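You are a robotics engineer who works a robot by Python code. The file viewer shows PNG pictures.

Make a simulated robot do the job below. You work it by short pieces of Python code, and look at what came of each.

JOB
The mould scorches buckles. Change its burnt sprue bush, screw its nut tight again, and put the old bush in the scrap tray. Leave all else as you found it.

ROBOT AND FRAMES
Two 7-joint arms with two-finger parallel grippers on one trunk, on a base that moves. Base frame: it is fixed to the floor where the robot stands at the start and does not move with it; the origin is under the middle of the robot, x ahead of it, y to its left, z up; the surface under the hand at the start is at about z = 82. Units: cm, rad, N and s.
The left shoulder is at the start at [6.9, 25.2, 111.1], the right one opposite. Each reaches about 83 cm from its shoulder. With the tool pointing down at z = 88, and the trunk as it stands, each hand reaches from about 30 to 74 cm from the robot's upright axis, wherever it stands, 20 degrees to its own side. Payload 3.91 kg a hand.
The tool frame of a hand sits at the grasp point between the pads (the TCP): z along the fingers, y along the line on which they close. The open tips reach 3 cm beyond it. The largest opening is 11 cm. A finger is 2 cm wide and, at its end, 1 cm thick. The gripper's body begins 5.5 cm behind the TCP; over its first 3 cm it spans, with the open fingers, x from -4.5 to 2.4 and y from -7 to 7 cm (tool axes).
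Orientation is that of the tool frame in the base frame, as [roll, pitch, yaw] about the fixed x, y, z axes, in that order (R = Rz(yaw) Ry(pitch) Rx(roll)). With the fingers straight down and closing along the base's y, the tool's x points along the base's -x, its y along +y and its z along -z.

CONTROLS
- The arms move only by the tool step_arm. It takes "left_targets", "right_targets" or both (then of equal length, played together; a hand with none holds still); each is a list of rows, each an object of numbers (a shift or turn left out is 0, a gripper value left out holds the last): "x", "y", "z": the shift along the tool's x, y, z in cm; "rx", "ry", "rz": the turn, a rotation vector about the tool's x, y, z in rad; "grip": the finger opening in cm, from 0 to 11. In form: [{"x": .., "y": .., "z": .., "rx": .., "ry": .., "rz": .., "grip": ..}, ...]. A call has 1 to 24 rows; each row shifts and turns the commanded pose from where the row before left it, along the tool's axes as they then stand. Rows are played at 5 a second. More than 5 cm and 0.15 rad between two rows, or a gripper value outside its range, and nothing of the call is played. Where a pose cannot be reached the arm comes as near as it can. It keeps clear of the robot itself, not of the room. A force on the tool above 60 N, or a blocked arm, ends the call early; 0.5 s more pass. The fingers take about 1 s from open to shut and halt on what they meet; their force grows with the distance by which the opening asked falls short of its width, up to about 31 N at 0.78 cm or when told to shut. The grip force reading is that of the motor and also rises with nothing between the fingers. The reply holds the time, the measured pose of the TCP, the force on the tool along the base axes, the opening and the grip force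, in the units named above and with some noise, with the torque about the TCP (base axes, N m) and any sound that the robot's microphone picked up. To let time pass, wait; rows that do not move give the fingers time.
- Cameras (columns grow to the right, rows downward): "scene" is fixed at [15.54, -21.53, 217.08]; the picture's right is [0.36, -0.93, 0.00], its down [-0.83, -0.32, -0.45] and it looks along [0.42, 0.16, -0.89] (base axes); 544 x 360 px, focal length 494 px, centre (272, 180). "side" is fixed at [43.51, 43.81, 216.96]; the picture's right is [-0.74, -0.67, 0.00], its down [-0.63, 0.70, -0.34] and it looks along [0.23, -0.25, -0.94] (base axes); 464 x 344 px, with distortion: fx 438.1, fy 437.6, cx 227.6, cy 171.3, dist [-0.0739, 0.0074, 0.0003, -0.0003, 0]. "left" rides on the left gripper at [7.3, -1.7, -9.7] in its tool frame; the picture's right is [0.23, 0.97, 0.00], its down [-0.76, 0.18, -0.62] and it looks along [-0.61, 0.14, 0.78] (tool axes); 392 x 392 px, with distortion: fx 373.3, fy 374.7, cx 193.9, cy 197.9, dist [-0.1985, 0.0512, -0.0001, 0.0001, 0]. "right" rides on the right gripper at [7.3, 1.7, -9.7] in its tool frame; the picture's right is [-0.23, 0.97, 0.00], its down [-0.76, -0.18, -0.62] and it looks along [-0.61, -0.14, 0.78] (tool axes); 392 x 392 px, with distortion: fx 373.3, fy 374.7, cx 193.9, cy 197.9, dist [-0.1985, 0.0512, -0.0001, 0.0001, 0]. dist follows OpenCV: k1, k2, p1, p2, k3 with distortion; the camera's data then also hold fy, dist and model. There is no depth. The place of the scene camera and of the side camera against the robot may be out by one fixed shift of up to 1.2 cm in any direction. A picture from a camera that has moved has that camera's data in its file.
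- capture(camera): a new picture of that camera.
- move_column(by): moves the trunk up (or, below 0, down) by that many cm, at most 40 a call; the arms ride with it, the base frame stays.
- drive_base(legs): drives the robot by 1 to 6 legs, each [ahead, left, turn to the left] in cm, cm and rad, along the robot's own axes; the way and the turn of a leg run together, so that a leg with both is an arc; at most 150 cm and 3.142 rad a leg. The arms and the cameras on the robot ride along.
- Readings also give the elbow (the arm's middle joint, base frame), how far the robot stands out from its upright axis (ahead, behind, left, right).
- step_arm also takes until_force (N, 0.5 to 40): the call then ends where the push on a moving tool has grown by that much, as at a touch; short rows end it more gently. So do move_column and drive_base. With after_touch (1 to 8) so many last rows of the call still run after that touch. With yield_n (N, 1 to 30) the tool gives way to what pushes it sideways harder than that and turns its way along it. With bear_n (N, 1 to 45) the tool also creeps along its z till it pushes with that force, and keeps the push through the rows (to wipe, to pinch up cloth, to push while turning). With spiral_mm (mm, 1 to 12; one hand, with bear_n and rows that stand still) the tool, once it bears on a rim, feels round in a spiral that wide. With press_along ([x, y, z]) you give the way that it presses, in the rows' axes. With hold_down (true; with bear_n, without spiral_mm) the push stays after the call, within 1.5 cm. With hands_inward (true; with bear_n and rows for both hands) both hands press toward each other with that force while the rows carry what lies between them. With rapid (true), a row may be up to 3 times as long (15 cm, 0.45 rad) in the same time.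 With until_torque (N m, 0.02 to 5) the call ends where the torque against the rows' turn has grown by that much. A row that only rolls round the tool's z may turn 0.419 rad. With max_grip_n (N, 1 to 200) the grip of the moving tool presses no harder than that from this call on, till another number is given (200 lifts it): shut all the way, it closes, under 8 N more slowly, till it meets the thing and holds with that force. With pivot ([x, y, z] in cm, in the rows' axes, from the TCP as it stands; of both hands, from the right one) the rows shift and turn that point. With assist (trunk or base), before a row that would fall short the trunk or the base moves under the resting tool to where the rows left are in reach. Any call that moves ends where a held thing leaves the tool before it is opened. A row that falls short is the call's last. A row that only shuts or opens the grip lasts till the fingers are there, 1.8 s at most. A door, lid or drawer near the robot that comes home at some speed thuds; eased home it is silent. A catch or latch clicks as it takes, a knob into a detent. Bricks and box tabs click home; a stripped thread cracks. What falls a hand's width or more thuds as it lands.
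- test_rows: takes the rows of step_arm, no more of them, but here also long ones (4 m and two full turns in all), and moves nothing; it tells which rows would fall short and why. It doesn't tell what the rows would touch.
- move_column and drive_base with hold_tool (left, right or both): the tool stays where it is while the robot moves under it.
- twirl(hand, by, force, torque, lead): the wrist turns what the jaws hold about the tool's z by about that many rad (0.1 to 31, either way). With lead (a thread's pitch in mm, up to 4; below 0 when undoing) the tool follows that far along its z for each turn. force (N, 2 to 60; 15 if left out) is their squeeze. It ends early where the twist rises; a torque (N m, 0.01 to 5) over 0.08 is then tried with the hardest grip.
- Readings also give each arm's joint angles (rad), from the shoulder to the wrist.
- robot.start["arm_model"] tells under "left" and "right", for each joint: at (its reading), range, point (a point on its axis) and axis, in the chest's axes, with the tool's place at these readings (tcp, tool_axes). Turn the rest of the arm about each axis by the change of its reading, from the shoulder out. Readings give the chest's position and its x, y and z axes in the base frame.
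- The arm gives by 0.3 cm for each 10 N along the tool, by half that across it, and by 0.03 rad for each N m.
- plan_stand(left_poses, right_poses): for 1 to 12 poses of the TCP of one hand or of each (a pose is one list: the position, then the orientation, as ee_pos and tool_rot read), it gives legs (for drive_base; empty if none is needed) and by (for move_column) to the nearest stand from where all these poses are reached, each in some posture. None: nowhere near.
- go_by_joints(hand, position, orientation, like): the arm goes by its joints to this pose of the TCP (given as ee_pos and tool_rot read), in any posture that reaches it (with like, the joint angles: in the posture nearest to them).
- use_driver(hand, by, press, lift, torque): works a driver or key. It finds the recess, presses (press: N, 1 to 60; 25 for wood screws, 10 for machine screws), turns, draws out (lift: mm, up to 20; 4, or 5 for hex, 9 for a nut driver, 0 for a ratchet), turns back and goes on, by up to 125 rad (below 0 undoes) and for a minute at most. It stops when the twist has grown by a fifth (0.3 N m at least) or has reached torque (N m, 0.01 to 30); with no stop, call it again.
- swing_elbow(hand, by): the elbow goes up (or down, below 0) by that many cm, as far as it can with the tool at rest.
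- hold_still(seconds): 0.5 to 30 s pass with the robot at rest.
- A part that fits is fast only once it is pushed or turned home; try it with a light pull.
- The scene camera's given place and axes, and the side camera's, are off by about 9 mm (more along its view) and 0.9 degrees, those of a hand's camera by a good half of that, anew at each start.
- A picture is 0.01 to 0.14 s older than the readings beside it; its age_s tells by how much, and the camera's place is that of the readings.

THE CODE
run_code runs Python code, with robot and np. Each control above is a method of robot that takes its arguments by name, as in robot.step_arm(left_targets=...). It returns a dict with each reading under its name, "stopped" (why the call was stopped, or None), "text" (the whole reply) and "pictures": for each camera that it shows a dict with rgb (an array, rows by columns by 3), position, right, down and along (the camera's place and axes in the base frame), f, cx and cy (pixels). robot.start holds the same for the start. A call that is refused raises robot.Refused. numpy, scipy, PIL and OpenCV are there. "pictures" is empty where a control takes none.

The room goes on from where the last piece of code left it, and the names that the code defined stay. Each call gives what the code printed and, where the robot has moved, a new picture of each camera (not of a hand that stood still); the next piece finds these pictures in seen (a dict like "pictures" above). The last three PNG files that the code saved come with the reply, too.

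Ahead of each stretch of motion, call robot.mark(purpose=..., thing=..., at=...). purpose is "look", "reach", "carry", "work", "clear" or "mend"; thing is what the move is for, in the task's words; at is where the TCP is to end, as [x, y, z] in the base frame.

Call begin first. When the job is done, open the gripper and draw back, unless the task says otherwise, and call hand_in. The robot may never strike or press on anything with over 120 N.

Request:
begin()

```text
The code runs in /workdir/runs/start0.
time_s: 0.0
left_ee_pos: [37.32, 32.75, 103.75]
left_tool_rot: [3.14, -0.001, -3.14]
left_force: [-0.5, 0.6, 0.0]
left_moment: [0.01, 0.02, -0.01]
left_opening: 10.98
left_grasp_force: 0.0
left_joint angles: [0.115, 2.026, 0.616, 2.239, 2.011, -1.45, 0.866]
left_elbow: [15.13, 54.59, 125.03]
right_ee_pos: [51.16, -5.04, 105.6]
right_tool_rot: [-3.141, 0.0, -3.142]
right_force: [1.1, 0.5, 0.0]
right_moment: [0.0, 0.0, -0.01]
right_opening: 11.03
right_grasp_force: 0.1
right_joint angles: [2.103, 0.267, -1.196, 1.522, -1.564, 1.955, -1.88]
right_elbow: [39.63, -31.3, 112.94]
trunk travel left (down, up): [-37.5, 13.9]
robot x, y, heading: [-0.08, -0.16, 0.001]
stands out: [55.9, 30.0, 62.2, 38.6]
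chest position: [5.16, 0.0, 112.07]
chest axes: [[0.8749, 0.0, -0.4843], [0.0, 1.0, 0.0], [0.4843, 0.0, 0.8749]]
at 0 s; pictures: scene, right, left, side
```

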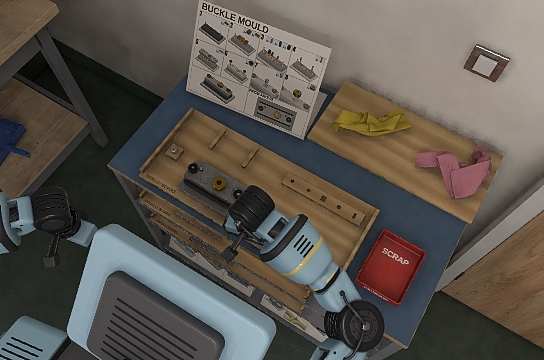

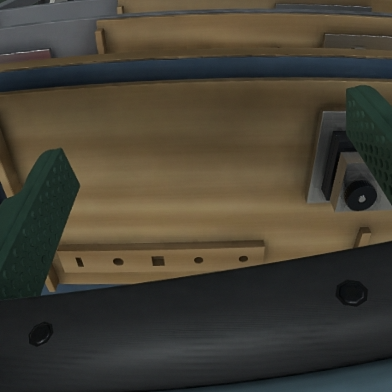

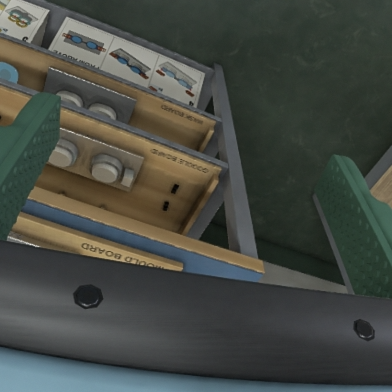

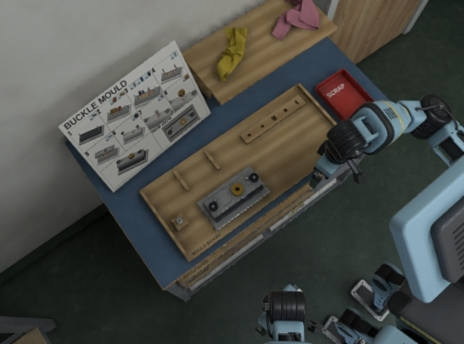

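```python
from PIL import Image
import numpy as np, cv2
S=robot.start
print(S.keys())
P=S['pictures']
for k,v in P.items():
    print(k,{a:(b if a!='rgb' else b.shape) for a,b in v.items()})
def crop(img,box,s,name):
    im=Image.fromarray(img).crop(box); im=im.resize((im.width*s,im.height*s),Image.LANCZOS); im.save(name)
crop(P['scene']['rgb'],(180,0,340,145),7,'a.png')
crop(P['scene']['rgb'],(130,100,300,250),7,'b.png')
crop(P['side']['rgb'],(130,130,290,270),7,'c.png')
print(S['arm_model'])
```

```text
dict_keys(['stopped', 'text', 'time_s', 'left_ee_pos', 'left_tool_rot', 'left_force', 'left_moment', 'left_opening', 'left_grasp_force', 'left_joint angles', 'left_elbow', 'right_ee_pos', 'right_tool_rot', 'right_force', 'right_moment', 'right_opening', 'right_grasp_force', 'right_joint angles', 'right_elbow', 'trunk travel left (down, up)', 'robot x, y, heading', 'stands out', 'chest position', 'chest axes', 'pictures', 'arm_model'])
scene {'position': array([ 15.54, -21.53, 217.08]), 'right': array([ 0.3594, -0.9332,  0.    ]), 'down': array([-0.8342, -0.3213, -0.4482]), 'along': array([ 0.4182,  0.1611, -0.8939]), 'f': 494.5, 'cx': 272.0, 'cy': 180.0, 'age_s': 0.103, 'rgb': (360, 544, 3)}
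right {'position': array([ 43.95,  -3.25, 115.27]), 'right': array([2.262e-01, 9.741e-01, 4.000e-04]), 'down': array([ 0.7614, -0.177 ,  0.6235]), 'along': array([ 0.6074, -0.1408, -0.7818]), 'f': 373.3, 'cx': 193.9, 'cy': 197.9, 'fy': 374.7, 'dist': array([-1.985e-01,  5.120e-02, -1.000e-04,  1.000e-04,  0.000e+00]), 'model': 'radial', 'age_s': 0.023, 'rgb': (392, 392, 3)}
left {'position': array([ 30.08,  30.99, 113.34]), 'right': array([-2.288e-01,  9.735e-01, -2.000e-04]), 'down': array([0.7619, 0.1792, 0.6224]), 'along': array([ 0.606 ,  0.1423, -0.7826]), 'f': 373.3, 'cx': 193.9, 'cy': 197.9, 'fy': 374.7, 'dist': array([-1.985e-01,  5.120e-02, -1.000e-04,  1.000e-04,  0.000e+00]), 'model': 'radial', 'age_s': 0.053, 'rgb': (392, 392, 3)}
side {'position': array([ 43.51,  43.81, 216.96]), 'right': array([-0.7394, -0.6732,  0.    ]), 'down': array([-0.6342,  0.6966, -0.3355]), 'along': array([ 0.2259, -0.2481, -0.942 ]), 'f': 438.1, 'cx': 227.6, 'cy': 171.3, 'fy': 437.6, 'dist': array([-0.0739,  0.0074,  0.0003, -0.0003,  0.    ]), 'model': 'radial', 'age_s': 0.098, 'rgb': (344, 464, 3)}
{'left': {'at': [0.11484, 2.02563, 0.6154, 2.23856, 2.01079, -1.45124, 0.86621], 'range': [[-1.15192, 2.96706], [-0.40143, 2.56563], [-2.56563, 2.56563], [0.03491, 2.51327], [-2.86234, 2.86234], [-2.00713, 2.00713], [-3.00197, 3.00197]], 'point': [[2.0, 18.2, 0.0], [2.0, 25.2, 0.0], [1.5, 34.17, 4.36], [2.58, 54.34, 16.35], [9.97, 48.55, 20.55], [22.95, 32.77, 24.89], [25.61, 32.77, 20.08]], 'axis': [[0.0, -1.0, 0.0], [0.9934, 0.0, 0.1146], [0.0503, -0.8983, -0.4364], [0.6575, 0.3587, -0.6625], [-0.6214, 0.7555, -0.2077], [-0.6655, -0.6488, -0.369], [-0.4847, -0.0003, 0.8747]], 'slides': [False, False, False, False, False, False, False], 'tcp': [32.16, 32.78, 8.27], 'tool_axes': [[-0.8747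, -0.0014, -0.4847], [-0.0014, 1.0, -0.0005], [0.4847, 0.0003, -0.8747]]}, 'right': {'at': [2.10347, 0.26634, -1.19503, 1.52228, -1.56312, 1.95425, -1.87955], 'range': [[-1.15192, 2.96706], [-0.40143, 2.56563], [-2.56563, 2.56563], [0.03491, 2.51327], [-2.86234, 2.86234], [-2.00713, 2.00713], [-3.00197, 3.00197]], 'point': [[2.0, -18.2, 0.0], [2.0, -25.2, 0.0], [10.3, -27.83, 4.89], [29.73, -31.27, 17.63], [32.86, -23.5, 23.59], [34.22, -5.04, 33.27], [36.88, -5.05, 28.47]], 'axis': [[0.0, -1.0, 0.0], [0.5078, 0.0, -0.8615], [0.8311, -0.2633, 0.4899], [-0.5556, -0.354, 0.7523], [0.065, 0.8836, 0.4637], [-0.8332, 0.3038, -0.4621], [0.485, -0.0001, -0.8745]], 'slides': [False, False, False, False, False, False, False], 'tcp': [43.43, -5.05, 16.66], 'tool_axes': [[-0.8745, -0.0001, -0.485], [0.0, 1.0, -0.0002], [0.485, -0.0001, -0.8745]]}}
at 0 s; pictures: a.png, b.png, c.png
```

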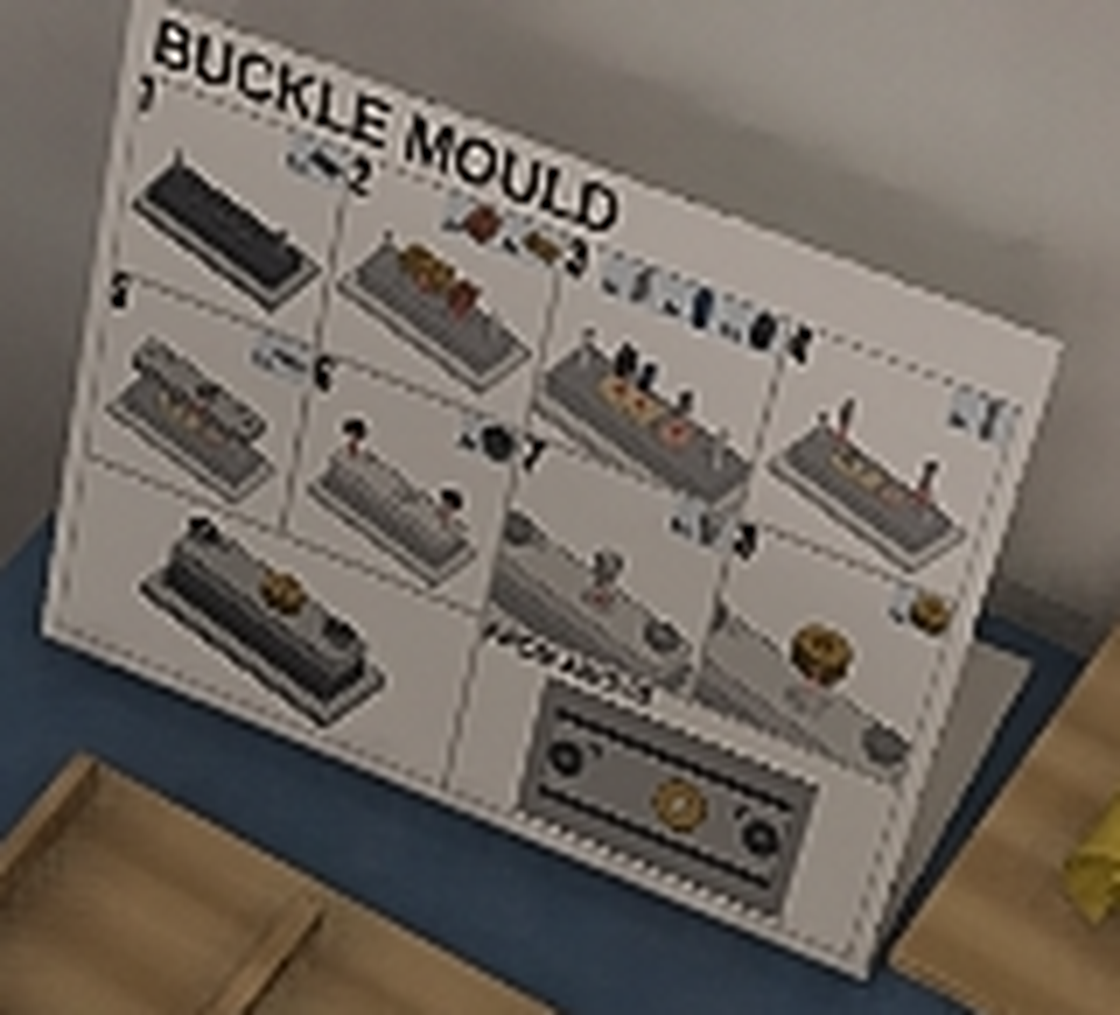

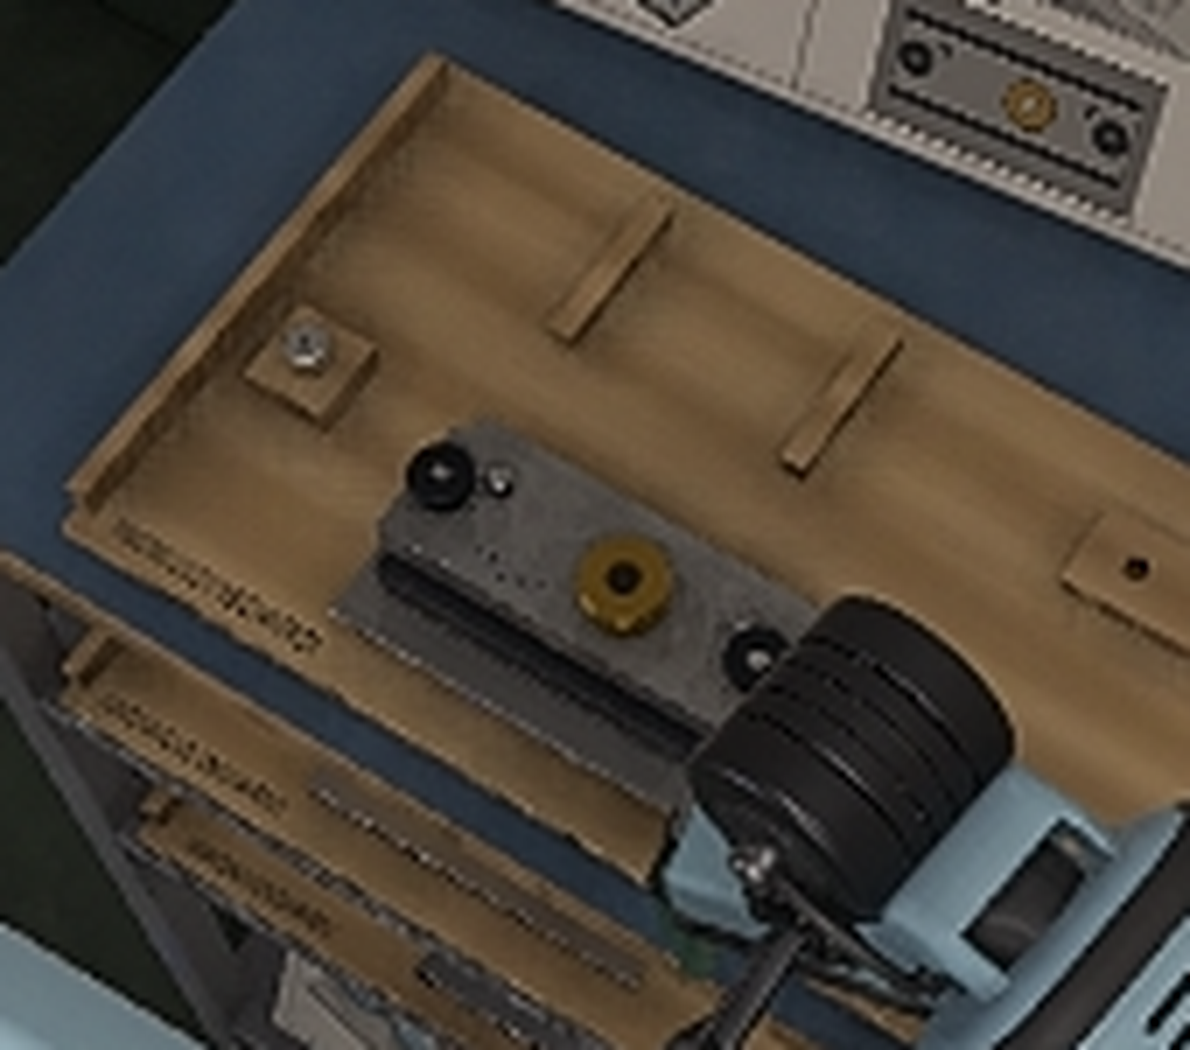

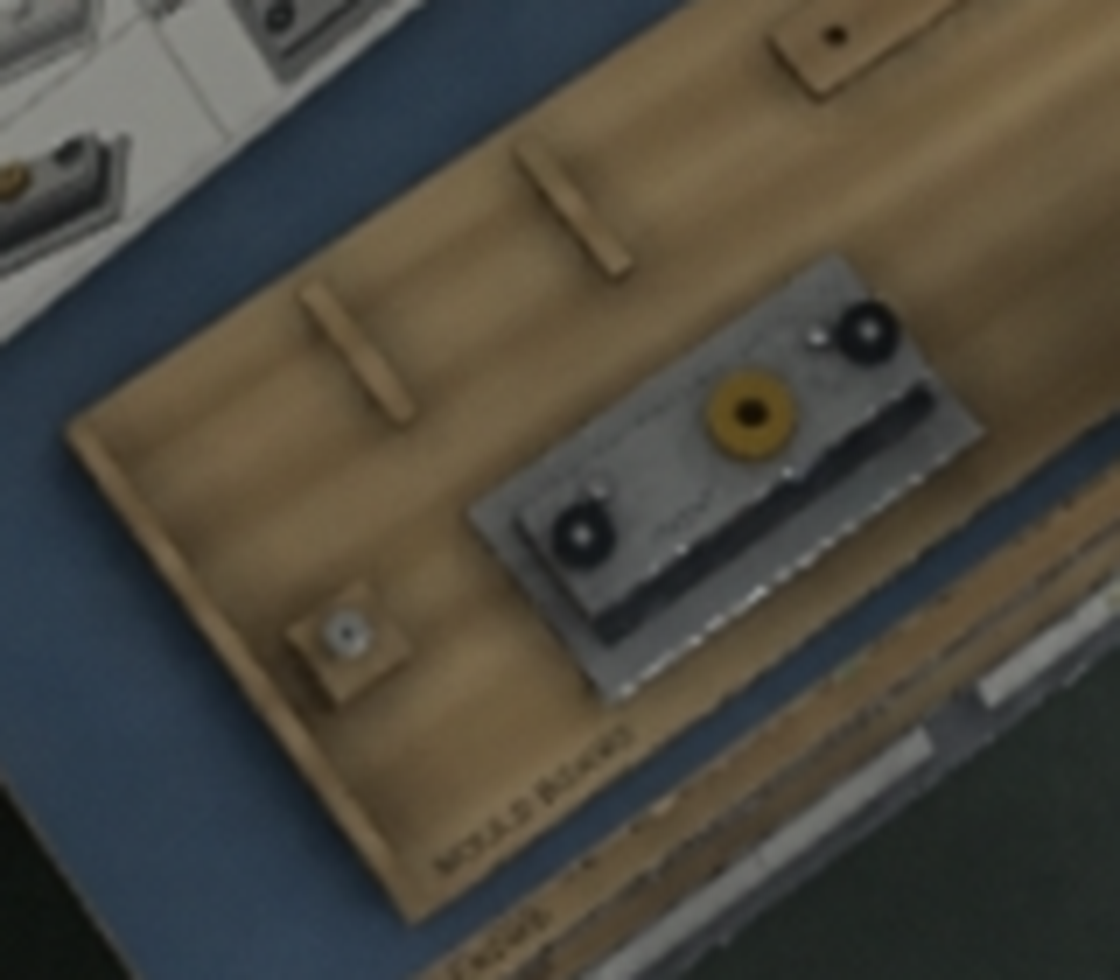

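```python
def cap(cam,n=6):
    ims=[]
    for i in range(n):
        r=robot.capture(camera=cam); p=r['pictures'][cam]; ims.append(p['rgb'].astype(float))
    p=dict(p); p['rgb']=np.clip(np.mean(ims,0),0,255).astype(np.uint8); return p
def K(p): return np.array([[p['f'],0,p['cx']],[0,p.get('fy',p['f']),p['cy']],[0,0,1.]])
def D(p): return np.array(p.get('dist',np.zeros(5)),float)
def Rc(p): return np.array([p['right'],p['down'],p['along']],float)
def ray(p,u,v):
    n=cv2.undistortPointsIter(np.array([[[u,v]]],float),K(p),D(p),None,None,(3,50,1e-9))[0,0]
    d=Rc(p).T@np.array([n[0],n[1],1]); return np.array(p['position'],float),d/np.linalg.norm(d)
def atz(p,u,v,z):
    o,d=ray(p,u,v); return o+d*(z-o[2])/d[2]
def proj(p,X):
    X=np.atleast_2d(np.array(X,float)); c=(X-p['position'])@Rc(p).T
    return cv2.projectPoints(c,np.zeros(3),np.zeros(3),K(p),D(p))[0][:,0]
def tri(*obs):
    A=np.zeros((3,3));b=np.zeros(3);rs=[]
    for p,u,v in obs:
        o,d=ray(p,u,v);M=np.eye(3)-np.outer(d,d);A+=M;b+=M@o;rs.append((o,M))
    X=np.linalg.solve(A,b); return X.round(2),[round(float(np.linalg.norm(M@(X-o))),2) for o,M in rs]
sc=cap('scene',10); sd=cap('side',10); rc=cap('right',6)
f=lambda x0,y0,s,u,v:(x0+u/s-0.5,y0+v/s-0.5)
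pts={'nut':((623,577),(751,412)),'newbush':((306,345),(347,633)),'knobL':((440,472),(582,535)),'knobR':((760,658),(868,331)),
'boardBL':((435,55),(70,432)),'boardFL':((68,525),(412,922)),'baseFL':((332,610),(612,703)),'hole':((1136,568),(836,36)),'blockFR':((325,418),(410,648))}
for k,(a,b) in pts.items():
    print(k,tri((sc,*f(130,100,7,*a)),(sd,*f(130,130,7,*b))))
crop(sc['rgb'],(230,50,330,145),11,'a.png')
crop(sd['rgb'],(50,35,220,200),7,'b.png')
crop(rc['rgb'],(0,0,392,392),3,'c.png')
```

```text
nut (array([66.98, 13.92, 95.11]), [0.23, 0.23])
newbush (array([73.6 , 31.66, 91.73]), [0.27, 0.27])
knobL (array([68.54, 22.56, 95.34]), [0.22, 0.22])
knobR (array([65.92,  7.72, 94.37]), [0.17, 0.17])
boardBL (array([88.98, 33.24, 91.07]), [0.04, 0.04])
boardFL (array([63.69, 38.36, 88.65]), [0.34, 0.34])
baseFL (array([63.76, 26.07, 89.43]), [0.3, 0.3])
hole (array([77.6 , -3.83, 88.57]), [0.06, 0.06])
blockFR (array([71.61, 30.15, 89.81]), [0.3, 0.3])
at 0 s; pictures: a.png, b.png, c.png
```

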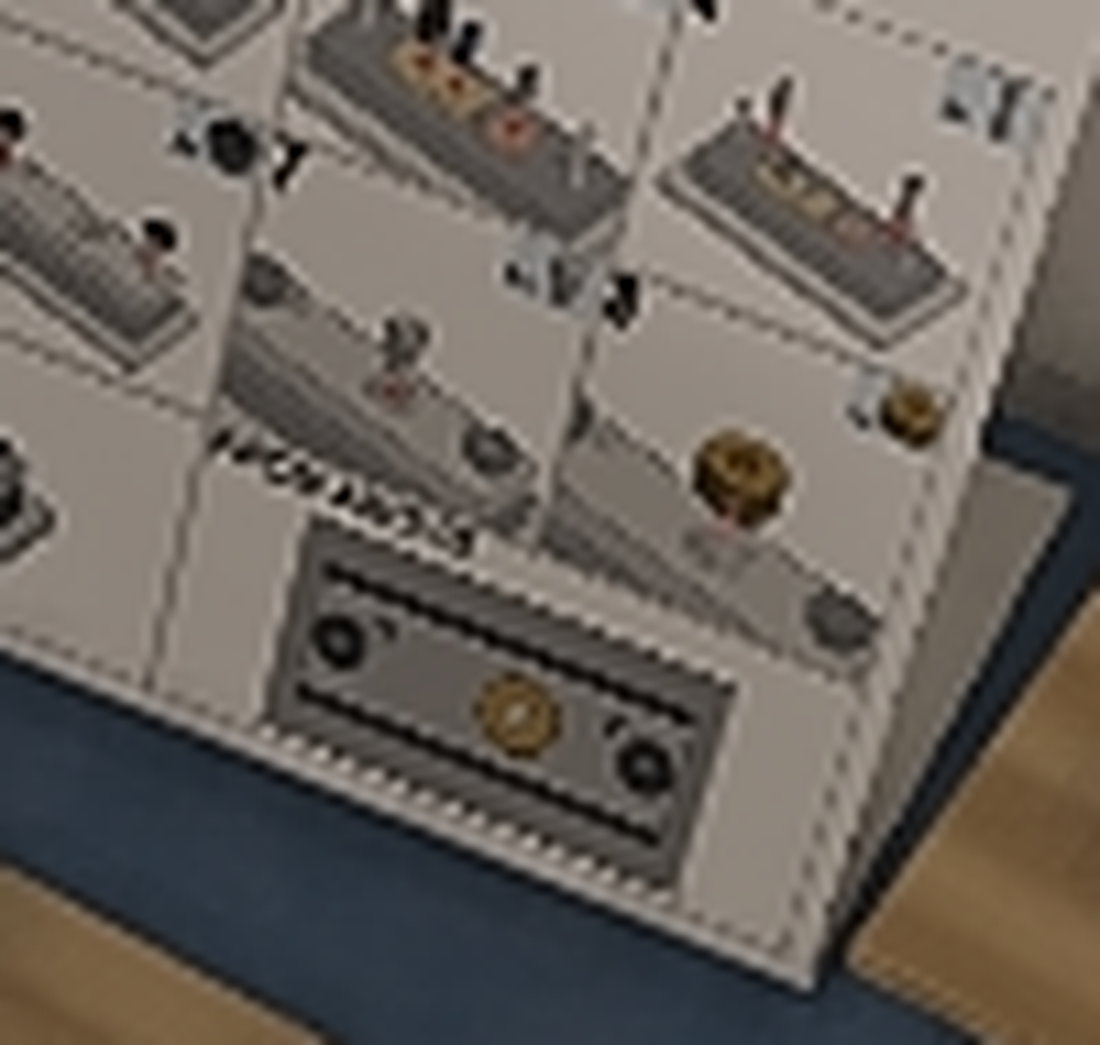

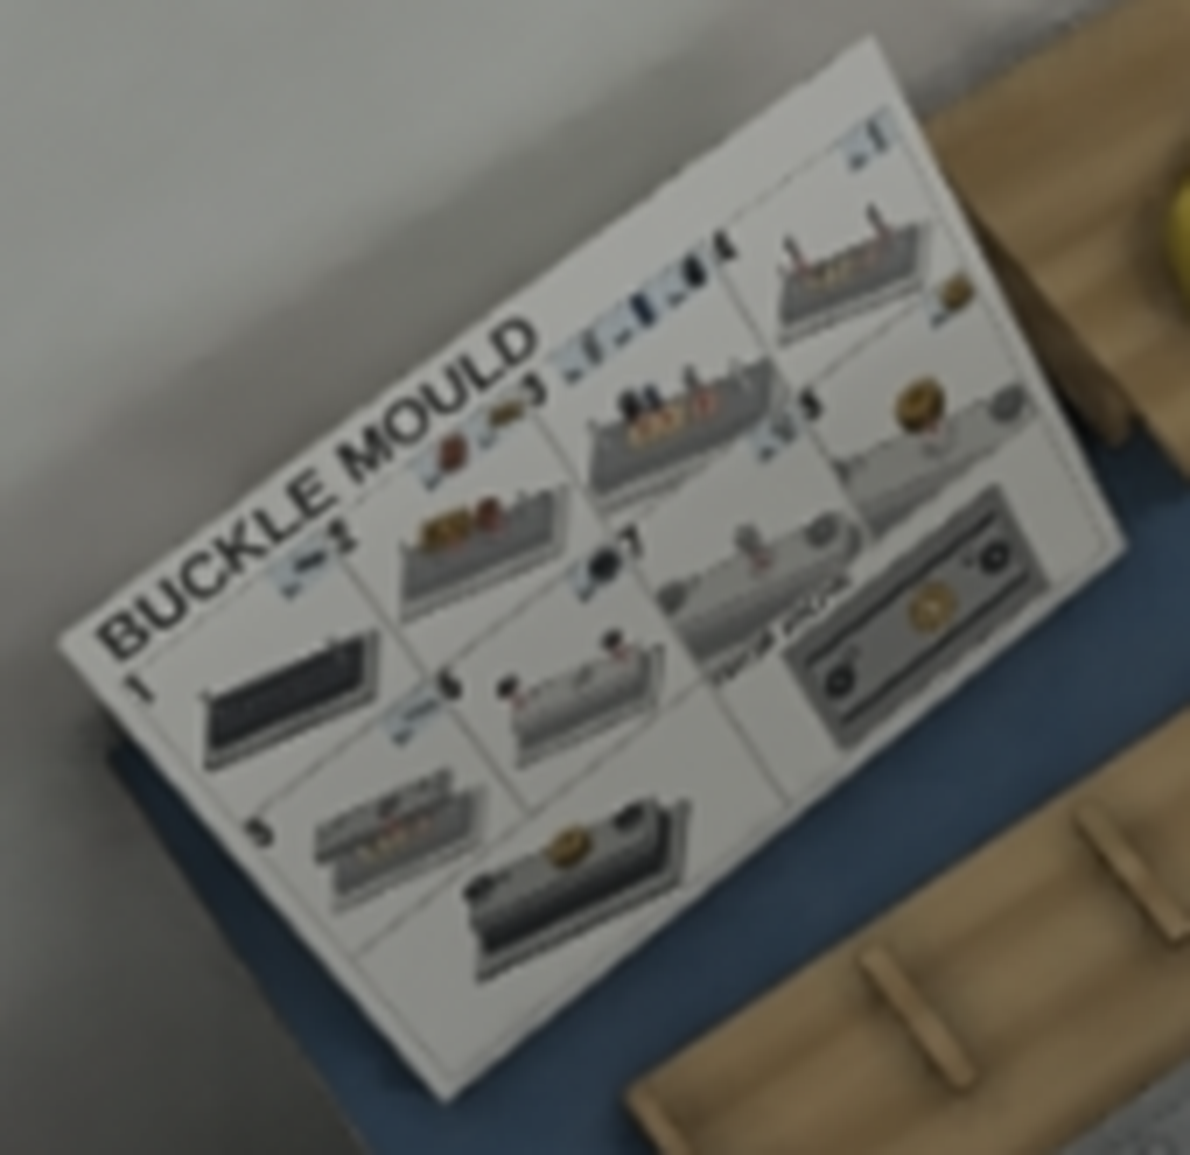

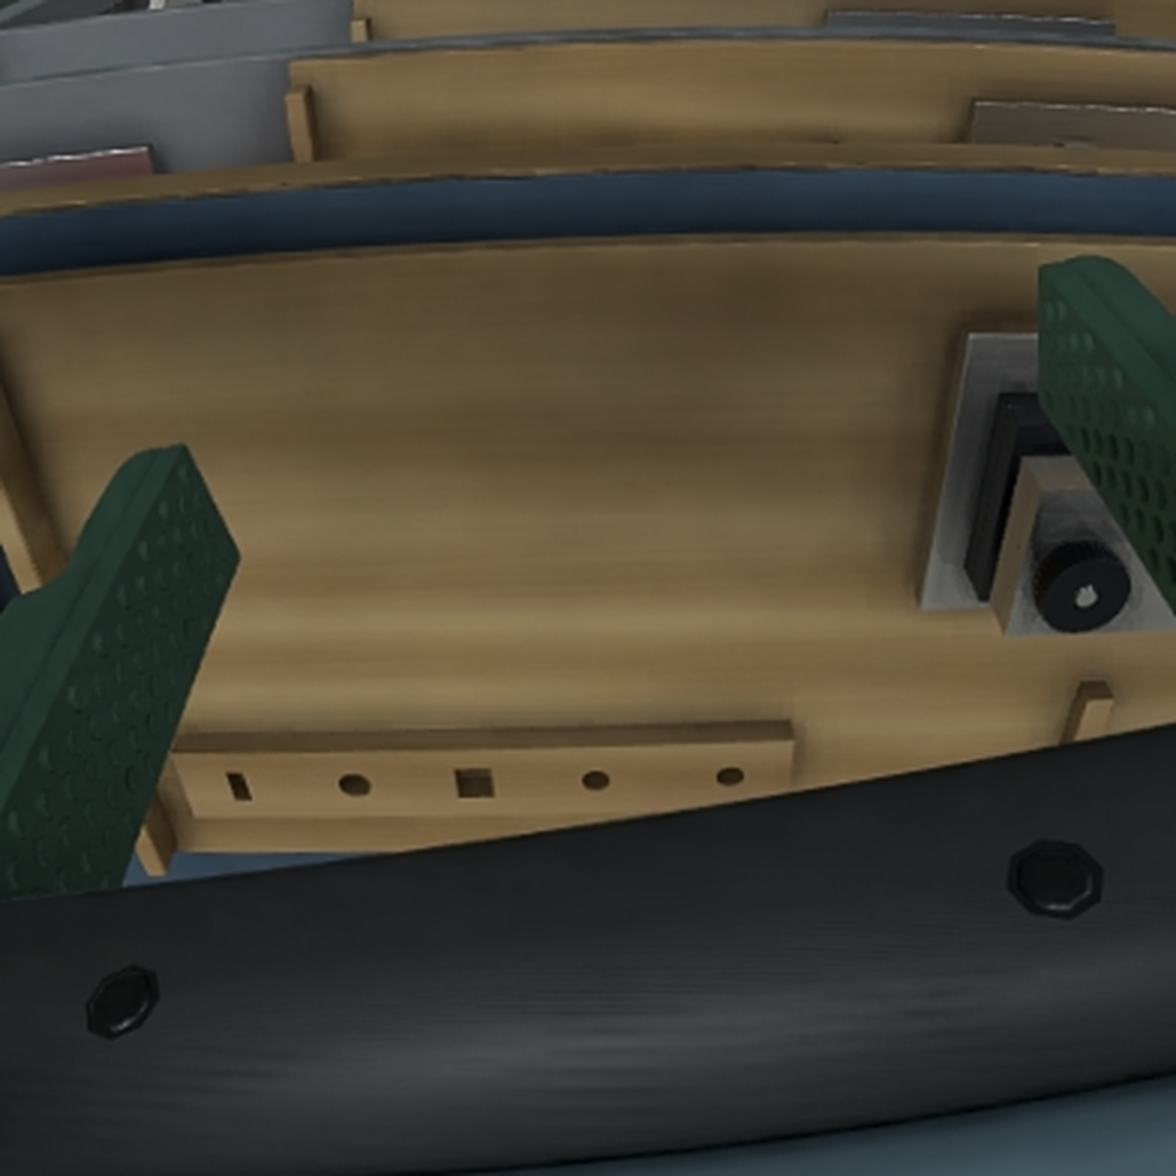

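```python
g=lambda u,v:(u/3-0.5,v/3-0.5)
for k,uv in {'knobR':(1086,597),'hole':(730,776)}.items():
    a,b=pts[k]
    print(k,'sc-r',tri((sc,*f(130,100,7,*a)),(rc,*g(*uv))),'sd-r',tri((sd,*f(130,130,7,*b)),(rc,*g(*uv))))
crop(sc['rgb'],(260,150,440,320),6,'a.png')
crop(sd['rgb'],(220,60,380,200),7,'b.png')
lc=cap('left',6)
crop(lc['rgb'],(0,0,392,392),3,'c.png')
```

```text
knobR sc-r (array([68.44,  8.42, 88.33]), [0.81, 0.81]) sd-r (array([66.68,  6.63, 90.59]), [0.14, 0.14])
hole sc-r (array([79.18, -4.19, 84.28]), [1.01, 1.01]) sd-r (array([78.72, -5.26, 84.29]), [0.18, 0.18])
at 0 s; pictures: a.png, b.png, c.png
```

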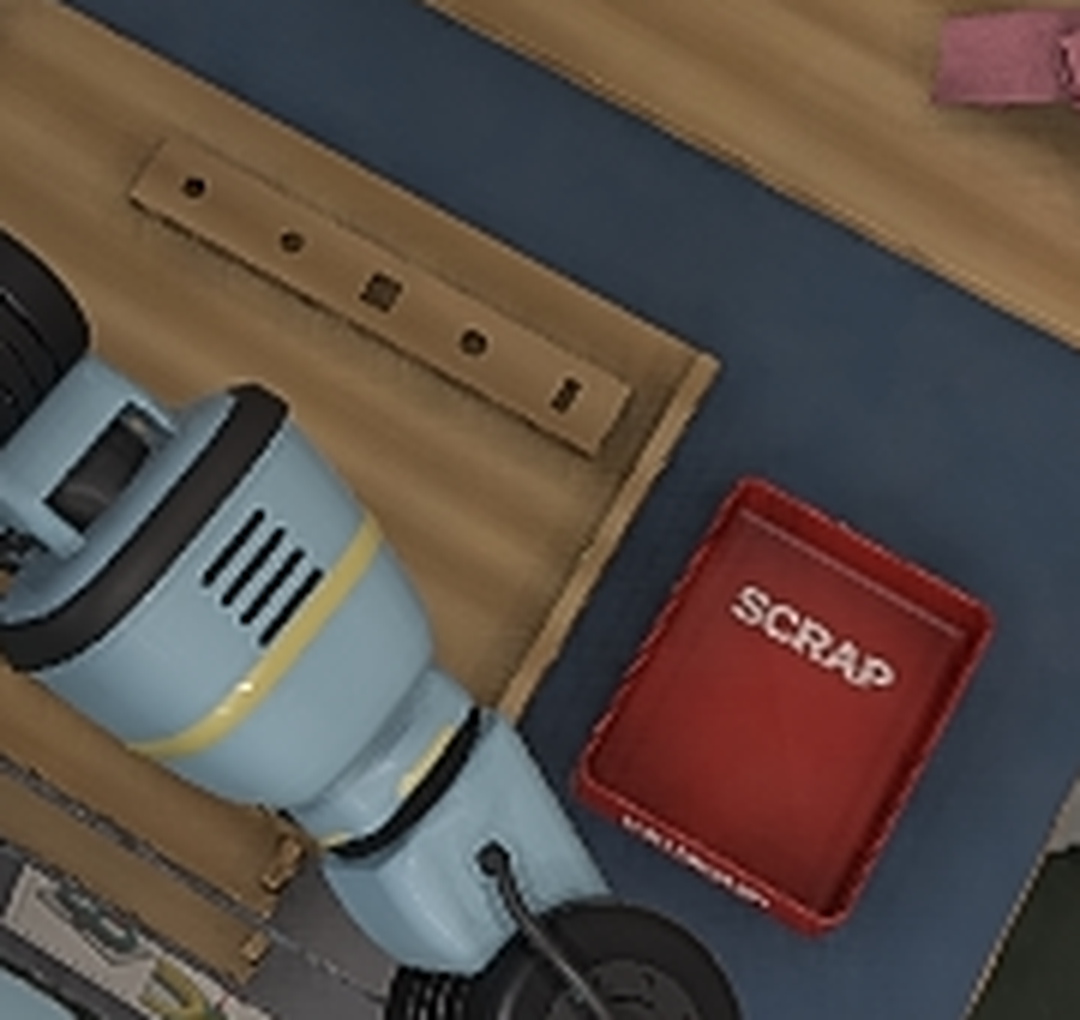

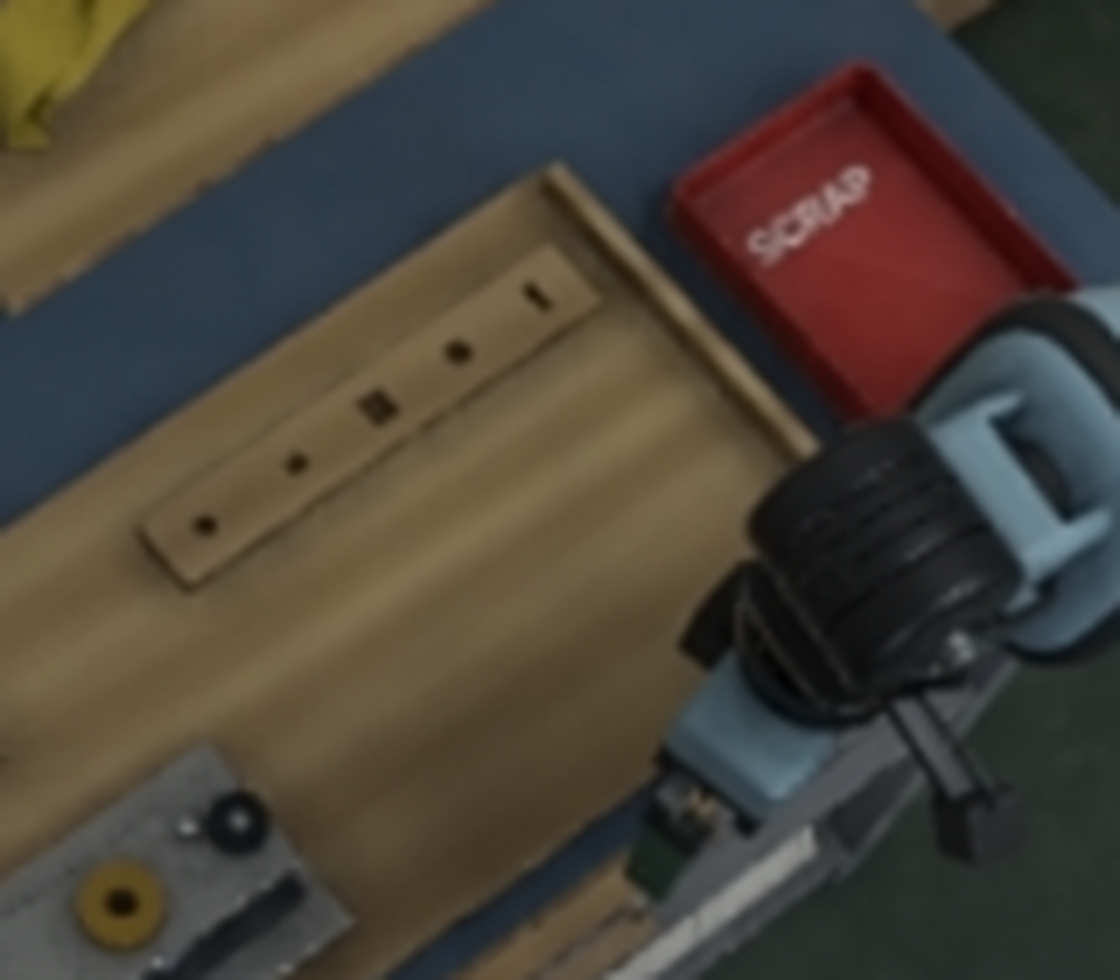

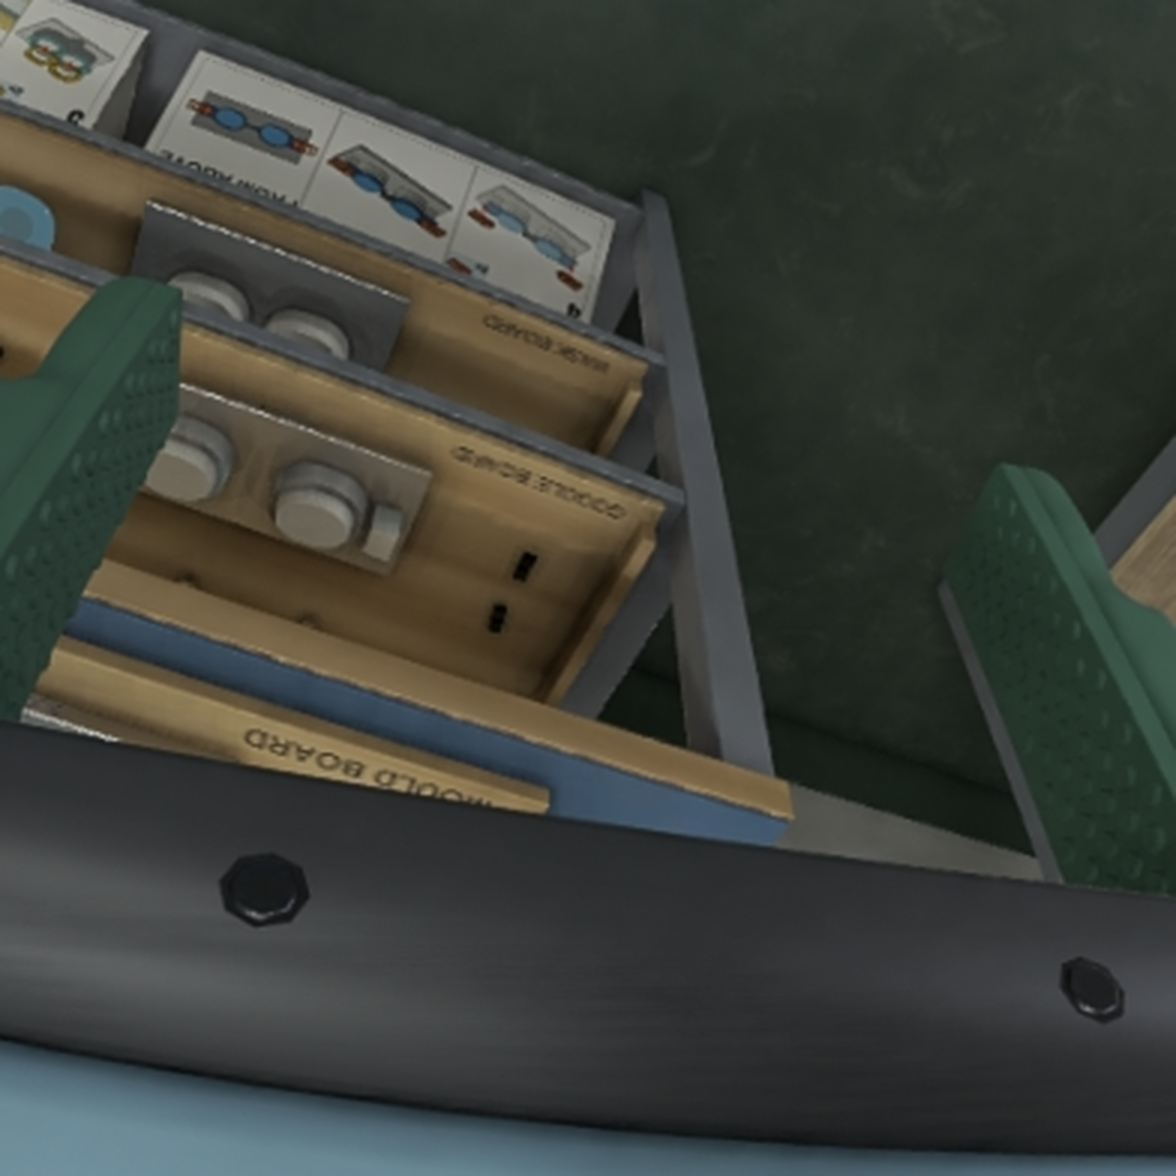

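```python
from scipy.optimize import least_squares
from scipy.spatial.transform import Rotation as Rot
cams={'sc':sc,'sd':sd,'rc':rc,'lc':lc}
A=lambda u,v:f(130,100,7,u,v); B=lambda u,v:f(130,130,7,u,v); A2=lambda u,v:f(260,150,6,u,v); B2=lambda u,v:f(220,60,7,u,v)
obs={k:{'sc':A(*a),'sd':B(*b)} for k,(a,b) in pts.items()}
obs['knobR']['rc']=g(1086,597); obs['hole']['rc']=g(730,776)
obs['h2']={'sc':A2(291,241),'sd':B2(296,464),'rc':g(595,780)}
obs['h3']={'sc':A2(381,291),'sd':B2(378,407),'rc':g(475,783)}
obs['h4']={'sc':A2(473,343),'sd':B2(458,352),'rc':g(354,785)}
obs['h5']={'sc':A2(567,395),'sd':B2(537,297),'rc':g(238,786)}
obs['baseFR']={'sd':B(985,430),'rc':g(968,335)}
obs['baseBR']={'sd':B(835,250),'rc':g(921,608)}
obs['baseFL']['lc']=g(120,740)
del obs['baseFL']['lc']
obs['boardFL']['lc']=g(549,812)
obs['trayBL']={'sc':A2(745,478),'sd':B2(675,188)}
obs['trayBR']={'sc':A2(997,612),'sd':B2(862,60)}
obs['ribR']={'sc':A(795,462),'sd':B(620,268),'rc':g(1097,698)}
names=list(obs)
def adj(p,x):
    q=dict(p);R=Rot.from_rotvec(x[3:]).as_matrix();q['position']=np.array(p['position'])+x[:3]
    for k in('right','down','along'):q[k]=R@np.array(p[k])
    return q
def res(x):
    r=[];cs={}
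    for i,c in enumerate(cams):
        e=x[6*i:6*i+6];cs[c]=adj(cams[c],e);s=1 if i<2 else .55
        r+=list(e[:3]/(.7*s if i<2 else .3))+list(e[3:]/(.009*s))
    X=dict(zip(names,x[24:].reshape(-1,3)))
    for k in names:
        for c,uv in obs[k].items(): r+=list((proj(cs[c],X[k])[0]-uv)/(.5 if c in('sc','sd') else 1))
    for a,b in[('hole','h2'),('h2','h3'),('h3','h4'),('h4','h5'),('knobL','knobR'),('baseFL','baseFR'),('baseFR','baseBR'),('trayBL','trayBR')]: r.append((X[a][2]-X[b][2])/.03)
    return np.array(r)
x0=np.r_[np.zeros(24),np.array([tri(*[(cams[c],*uv) for c,uv in obs[k].items()])[0] for k in names]).ravel()]
o=least_squares(res,x0,loss='soft_l1');print(o.cost,o.x[:24].reshape(4,6).round(3))
X=dict(zip(names,o.x[24:].reshape(-1,3)))
for k in X:print(k,X[k].round(2))
scA=adj(sc,o.x[:6]);sdA=adj(sd,o.x[6:12]);e_sc=o.x[:6];e_sd=o.x[6:12]
zt=X['trayBL'][2]
print('tray',[atz(scA,*A2(*p),zt).round(1) for p in[(745,478),(997,612),(825,942),(570,785)]])
print('table front',atz(scA,107,166,82).round(1),atz(scA,405,349,82).round(1))
```

```text
5.109022825420977 [[ 3.440e-01 -1.280e-01 -1.598e+00 -1.200e-02  2.000e-03 -4.000e-03]
 [-1.560e-01  2.410e-01  2.870e-01 -1.000e-03  0.000e+00  1.000e-03]
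 [ 1.000e-03 -2.250e-01  6.900e-02 -1.000e-03 -1.000e-03 -1.000e-03]
 [-3.000e-02  1.910e-01  2.000e-03  1.000e-03  0.000e+00  2.000e-03]]
nut [67.89 12.81 90.82]
newbush [75.01 31.12 86.37]
knobL [69.63 21.71 90.56]
knobR [66.68  6.46 90.56]
boardBL [91.12 32.79 85.23]
boardFL [64.77 38.03 83.13]
baseFL [64.73 25.31 84.37]
hole [78.78 -5.42 84.25]
blockFR [72.92 29.54 84.48]
h2 [ 77.73 -10.86  84.25]
h3 [ 76.79 -15.78  84.25]
h4 [ 75.82 -20.76  84.25]
h5 [ 74.88 -25.74  84.25]
baseFR [60.8   4.72 84.37]
baseBR [71.5   2.73 84.37]
trayBL [ 73.58 -34.8   84.79]
trayBR [ 71.33 -47.31  84.79]
ribR [78.44  9.99 83.88]
tray [array([ 73.6, -34.8,  84.8]), array([ 71.4, -47.4,  84.8]), array([ 53.9, -43.7,  84.8]), array([ 56.6, -31.3,  84.8])]
table front [64.3 49.  82. ] [ 44.8 -48.9  82. ]
at 0 s; pictures: none, as the robot has not moved
```

```python
AM=S['arm_model']
def fk(h,q):
    m=AM[h];R=np.eye(3);t=np.zeros(3);ps=[]
    for a,p,ax,qq in zip(m['at'],m['point'],m['axis'],q):
        ax=np.array(ax)/np.linalg.norm(ax);p=np.array(p);ps.append(R@p+t)
        Ri=Rot.from_rotvec(ax*(qq-a)).as_matrix();t=R@(p-Ri@p)+t;R=R@Ri
    return R@np.array(m['tcp'])+t,R@np.array(m['tool_axes']).T,np.array(ps)
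def Rz(a):return Rot.from_euler('z',a).as_matrix()
def down(y):return Rot.from_euler('xyz',[np.pi,0,np.pi+y]).as_matrix()
CH=np.array(S['chest axes']).T;CP=np.array(S['chest position'])
print(fk('left',S['left_joint angles'])[1].round(2), (CH@fk('left',S['left_joint angles'])[1]).round(2))
def ik(h,pos,R,base,q0,dz=0):
    Rb=Rz(base[2]);Rch=Rb@CH;pc=Rb@CP+np.array([base[0],base[1],dz])
    lo,hi=np.array(AM[h]['range']).T
    def r(q):
        p,RR,_=fk(h,q);return np.r_[Rch@p+pc-pos,30*Rot.from_matrix(Rch@RR@R.T).as_rotvec(),.02*(q-q0)]
    o=least_squares(r,np.clip(q0,lo+.06,hi-.06),bounds=(lo+.05,hi-.05))
    return o.x,np.linalg.norm(o.fun[:6]),fk(h,o.x)[2]@Rch.T+pc
th=-0.19;n_=np.array([np.cos(th),np.sin(th),0]);l_=np.array([-np.sin(th),np.cos(th),0])
for a,l in[(14,30),(18,30),(18,34),(16,36)]:
    b=a*n_+l*l_;base=(b[0],b[1],th);print('stand',a,l,b.round(1))
    for h,nm,p,y in[('left','nut',[67.9,12.8,92.2],th),('right','old',[67.9,12.8,92.5],th+.5),('right','new',[75,31.1,88],th+.5),('right','newup',[75,31.1,98],th+.5),('right','tray',[63,-37,87],th)]:
        q,e,ps=ik(h,np.array(p),down(y),base,np.array(S[h+'_joint angles']))
        print('  ',h,nm,q.round(2),round(e,2),ps[3].round(0))
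pose=lambda p,y:list(p)+[np.pi,0,float(np.pi+y)]
print(robot.plan_stand(left_poses=[pose([67.9,12.8,92.2],th)],right_poses=[pose([67.9,12.8,92.5],th+.5),pose([75,31.1,88],th+.5),pose([75,31.1,98],th+.5),pose([63,-37,87],th)]))
crop(sd['rgb'],(250,160,464,344),5,'a.png')
```

```text
[[-0.87 -0.    0.49]
 [-0.    1.   -0.  ]
 [-0.49 -0.   -0.87]] [[-1. -0.  0.]
 [-0.  1. -0.]
 [-0. -0. -1.]]
stand 14 30 [19.4 26.8  0. ]
   left nut [-1.08  2.52  1.57  1.99  1.53 -1.3   1.37] 15.46 [ 62.  62. 111.]
   right old [ 1.91  0.32 -1.34  1.64 -1.72  1.75 -2.35] 0.0 [ 52. -13. 106.]
   right new [ 1.93 -0.34 -1.45  0.76 -1.78  1.59 -2.55] 0.0 [ 54.   9. 107.]
   right newup [ 2.13 -0.35 -1.41  0.74 -1.64  1.7  -2.55] 0.0 [ 54.   9. 113.]
   right tray [ 2.05  1.14 -1.7   1.29 -1.57  1.42 -2.95] 1.98 [ 32. -31. 110.]
stand 18 30 [23.3 26.1  0. ]
   left nut [-1.08  2.52  1.57  2.07  1.53 -1.32  1.45] 14.58 [ 66.  61. 111.]
   right old [ 1.89  0.35 -1.34  1.8  -1.71  1.77 -2.22] 0.0 [ 55. -15. 106.]
   right new [ 1.91 -0.26 -1.46  1.03 -1.79  1.62 -2.37] 0.0 [ 58.   5. 106.]
   right newup [ 2.07 -0.27 -1.35  1.01 -1.69  1.76 -2.36] 0.0 [ 58.   6. 112.]
   right tray [ 2.05  1.25 -1.69  1.43 -1.57  1.42 -2.95] 0.85 [ 33. -33. 110.]
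stand 18 34 [24.1 30.   0. ]
   left nut [-1.09  2.52  1.57  2.09  1.52 -1.26  1.47] 17.92 [ 67.  65. 111.]
   right old [ 1.87  0.47 -1.32  1.88 -1.7   1.78 -2.27] 0.0 [ 54. -14. 106.]
   right new [ 1.9  -0.12 -1.45  1.21 -1.79  1.64 -2.33] 0.0 [ 59.   5. 106.]
   right newup [ 2.05 -0.14 -1.34  1.2  -1.68  1.78 -2.32] 0.0 [ 60.   5. 111.]
   right tray [ 2.15  1.28 -1.83  1.4  -1.57  1.38 -2.95] 3.17 [ 33. -29. 111.]
stand 16 36 [22.5 32.3  0. ]
   left nut [-1.09  2.52  1.57  2.06  1.51 -1.23  1.44] 19.97 [ 65.  67. 110.]
   right old [ 1.88  0.51 -1.31  1.83 -1.7   1.77 -2.35] 0.0 [ 52. -13. 106.]
   right new [ 1.9  -0.08 -1.44  1.19 -1.79  1.63 -2.39] 0.0 [ 58.   6. 106.]
   right newup [ 2.05 -0.1  -1.33  1.18 -1.69  1.78 -2.38] 0.0 [ 58.   6. 111.]
   right tray [ 2.17  1.23 -1.87  1.33 -1.57  1.35 -2.95] 4.82 [ 32. -26. 112.]
{'stopped': None, 'text': 'legs: [[30.0, 22.5, 0.0]]\nby: 0.0', 'legs': [[30.0, 22.5, 0.0]], 'by': 0.0, 'pictures': {}}
at 0 s; pictures: scene, side, a.png
```

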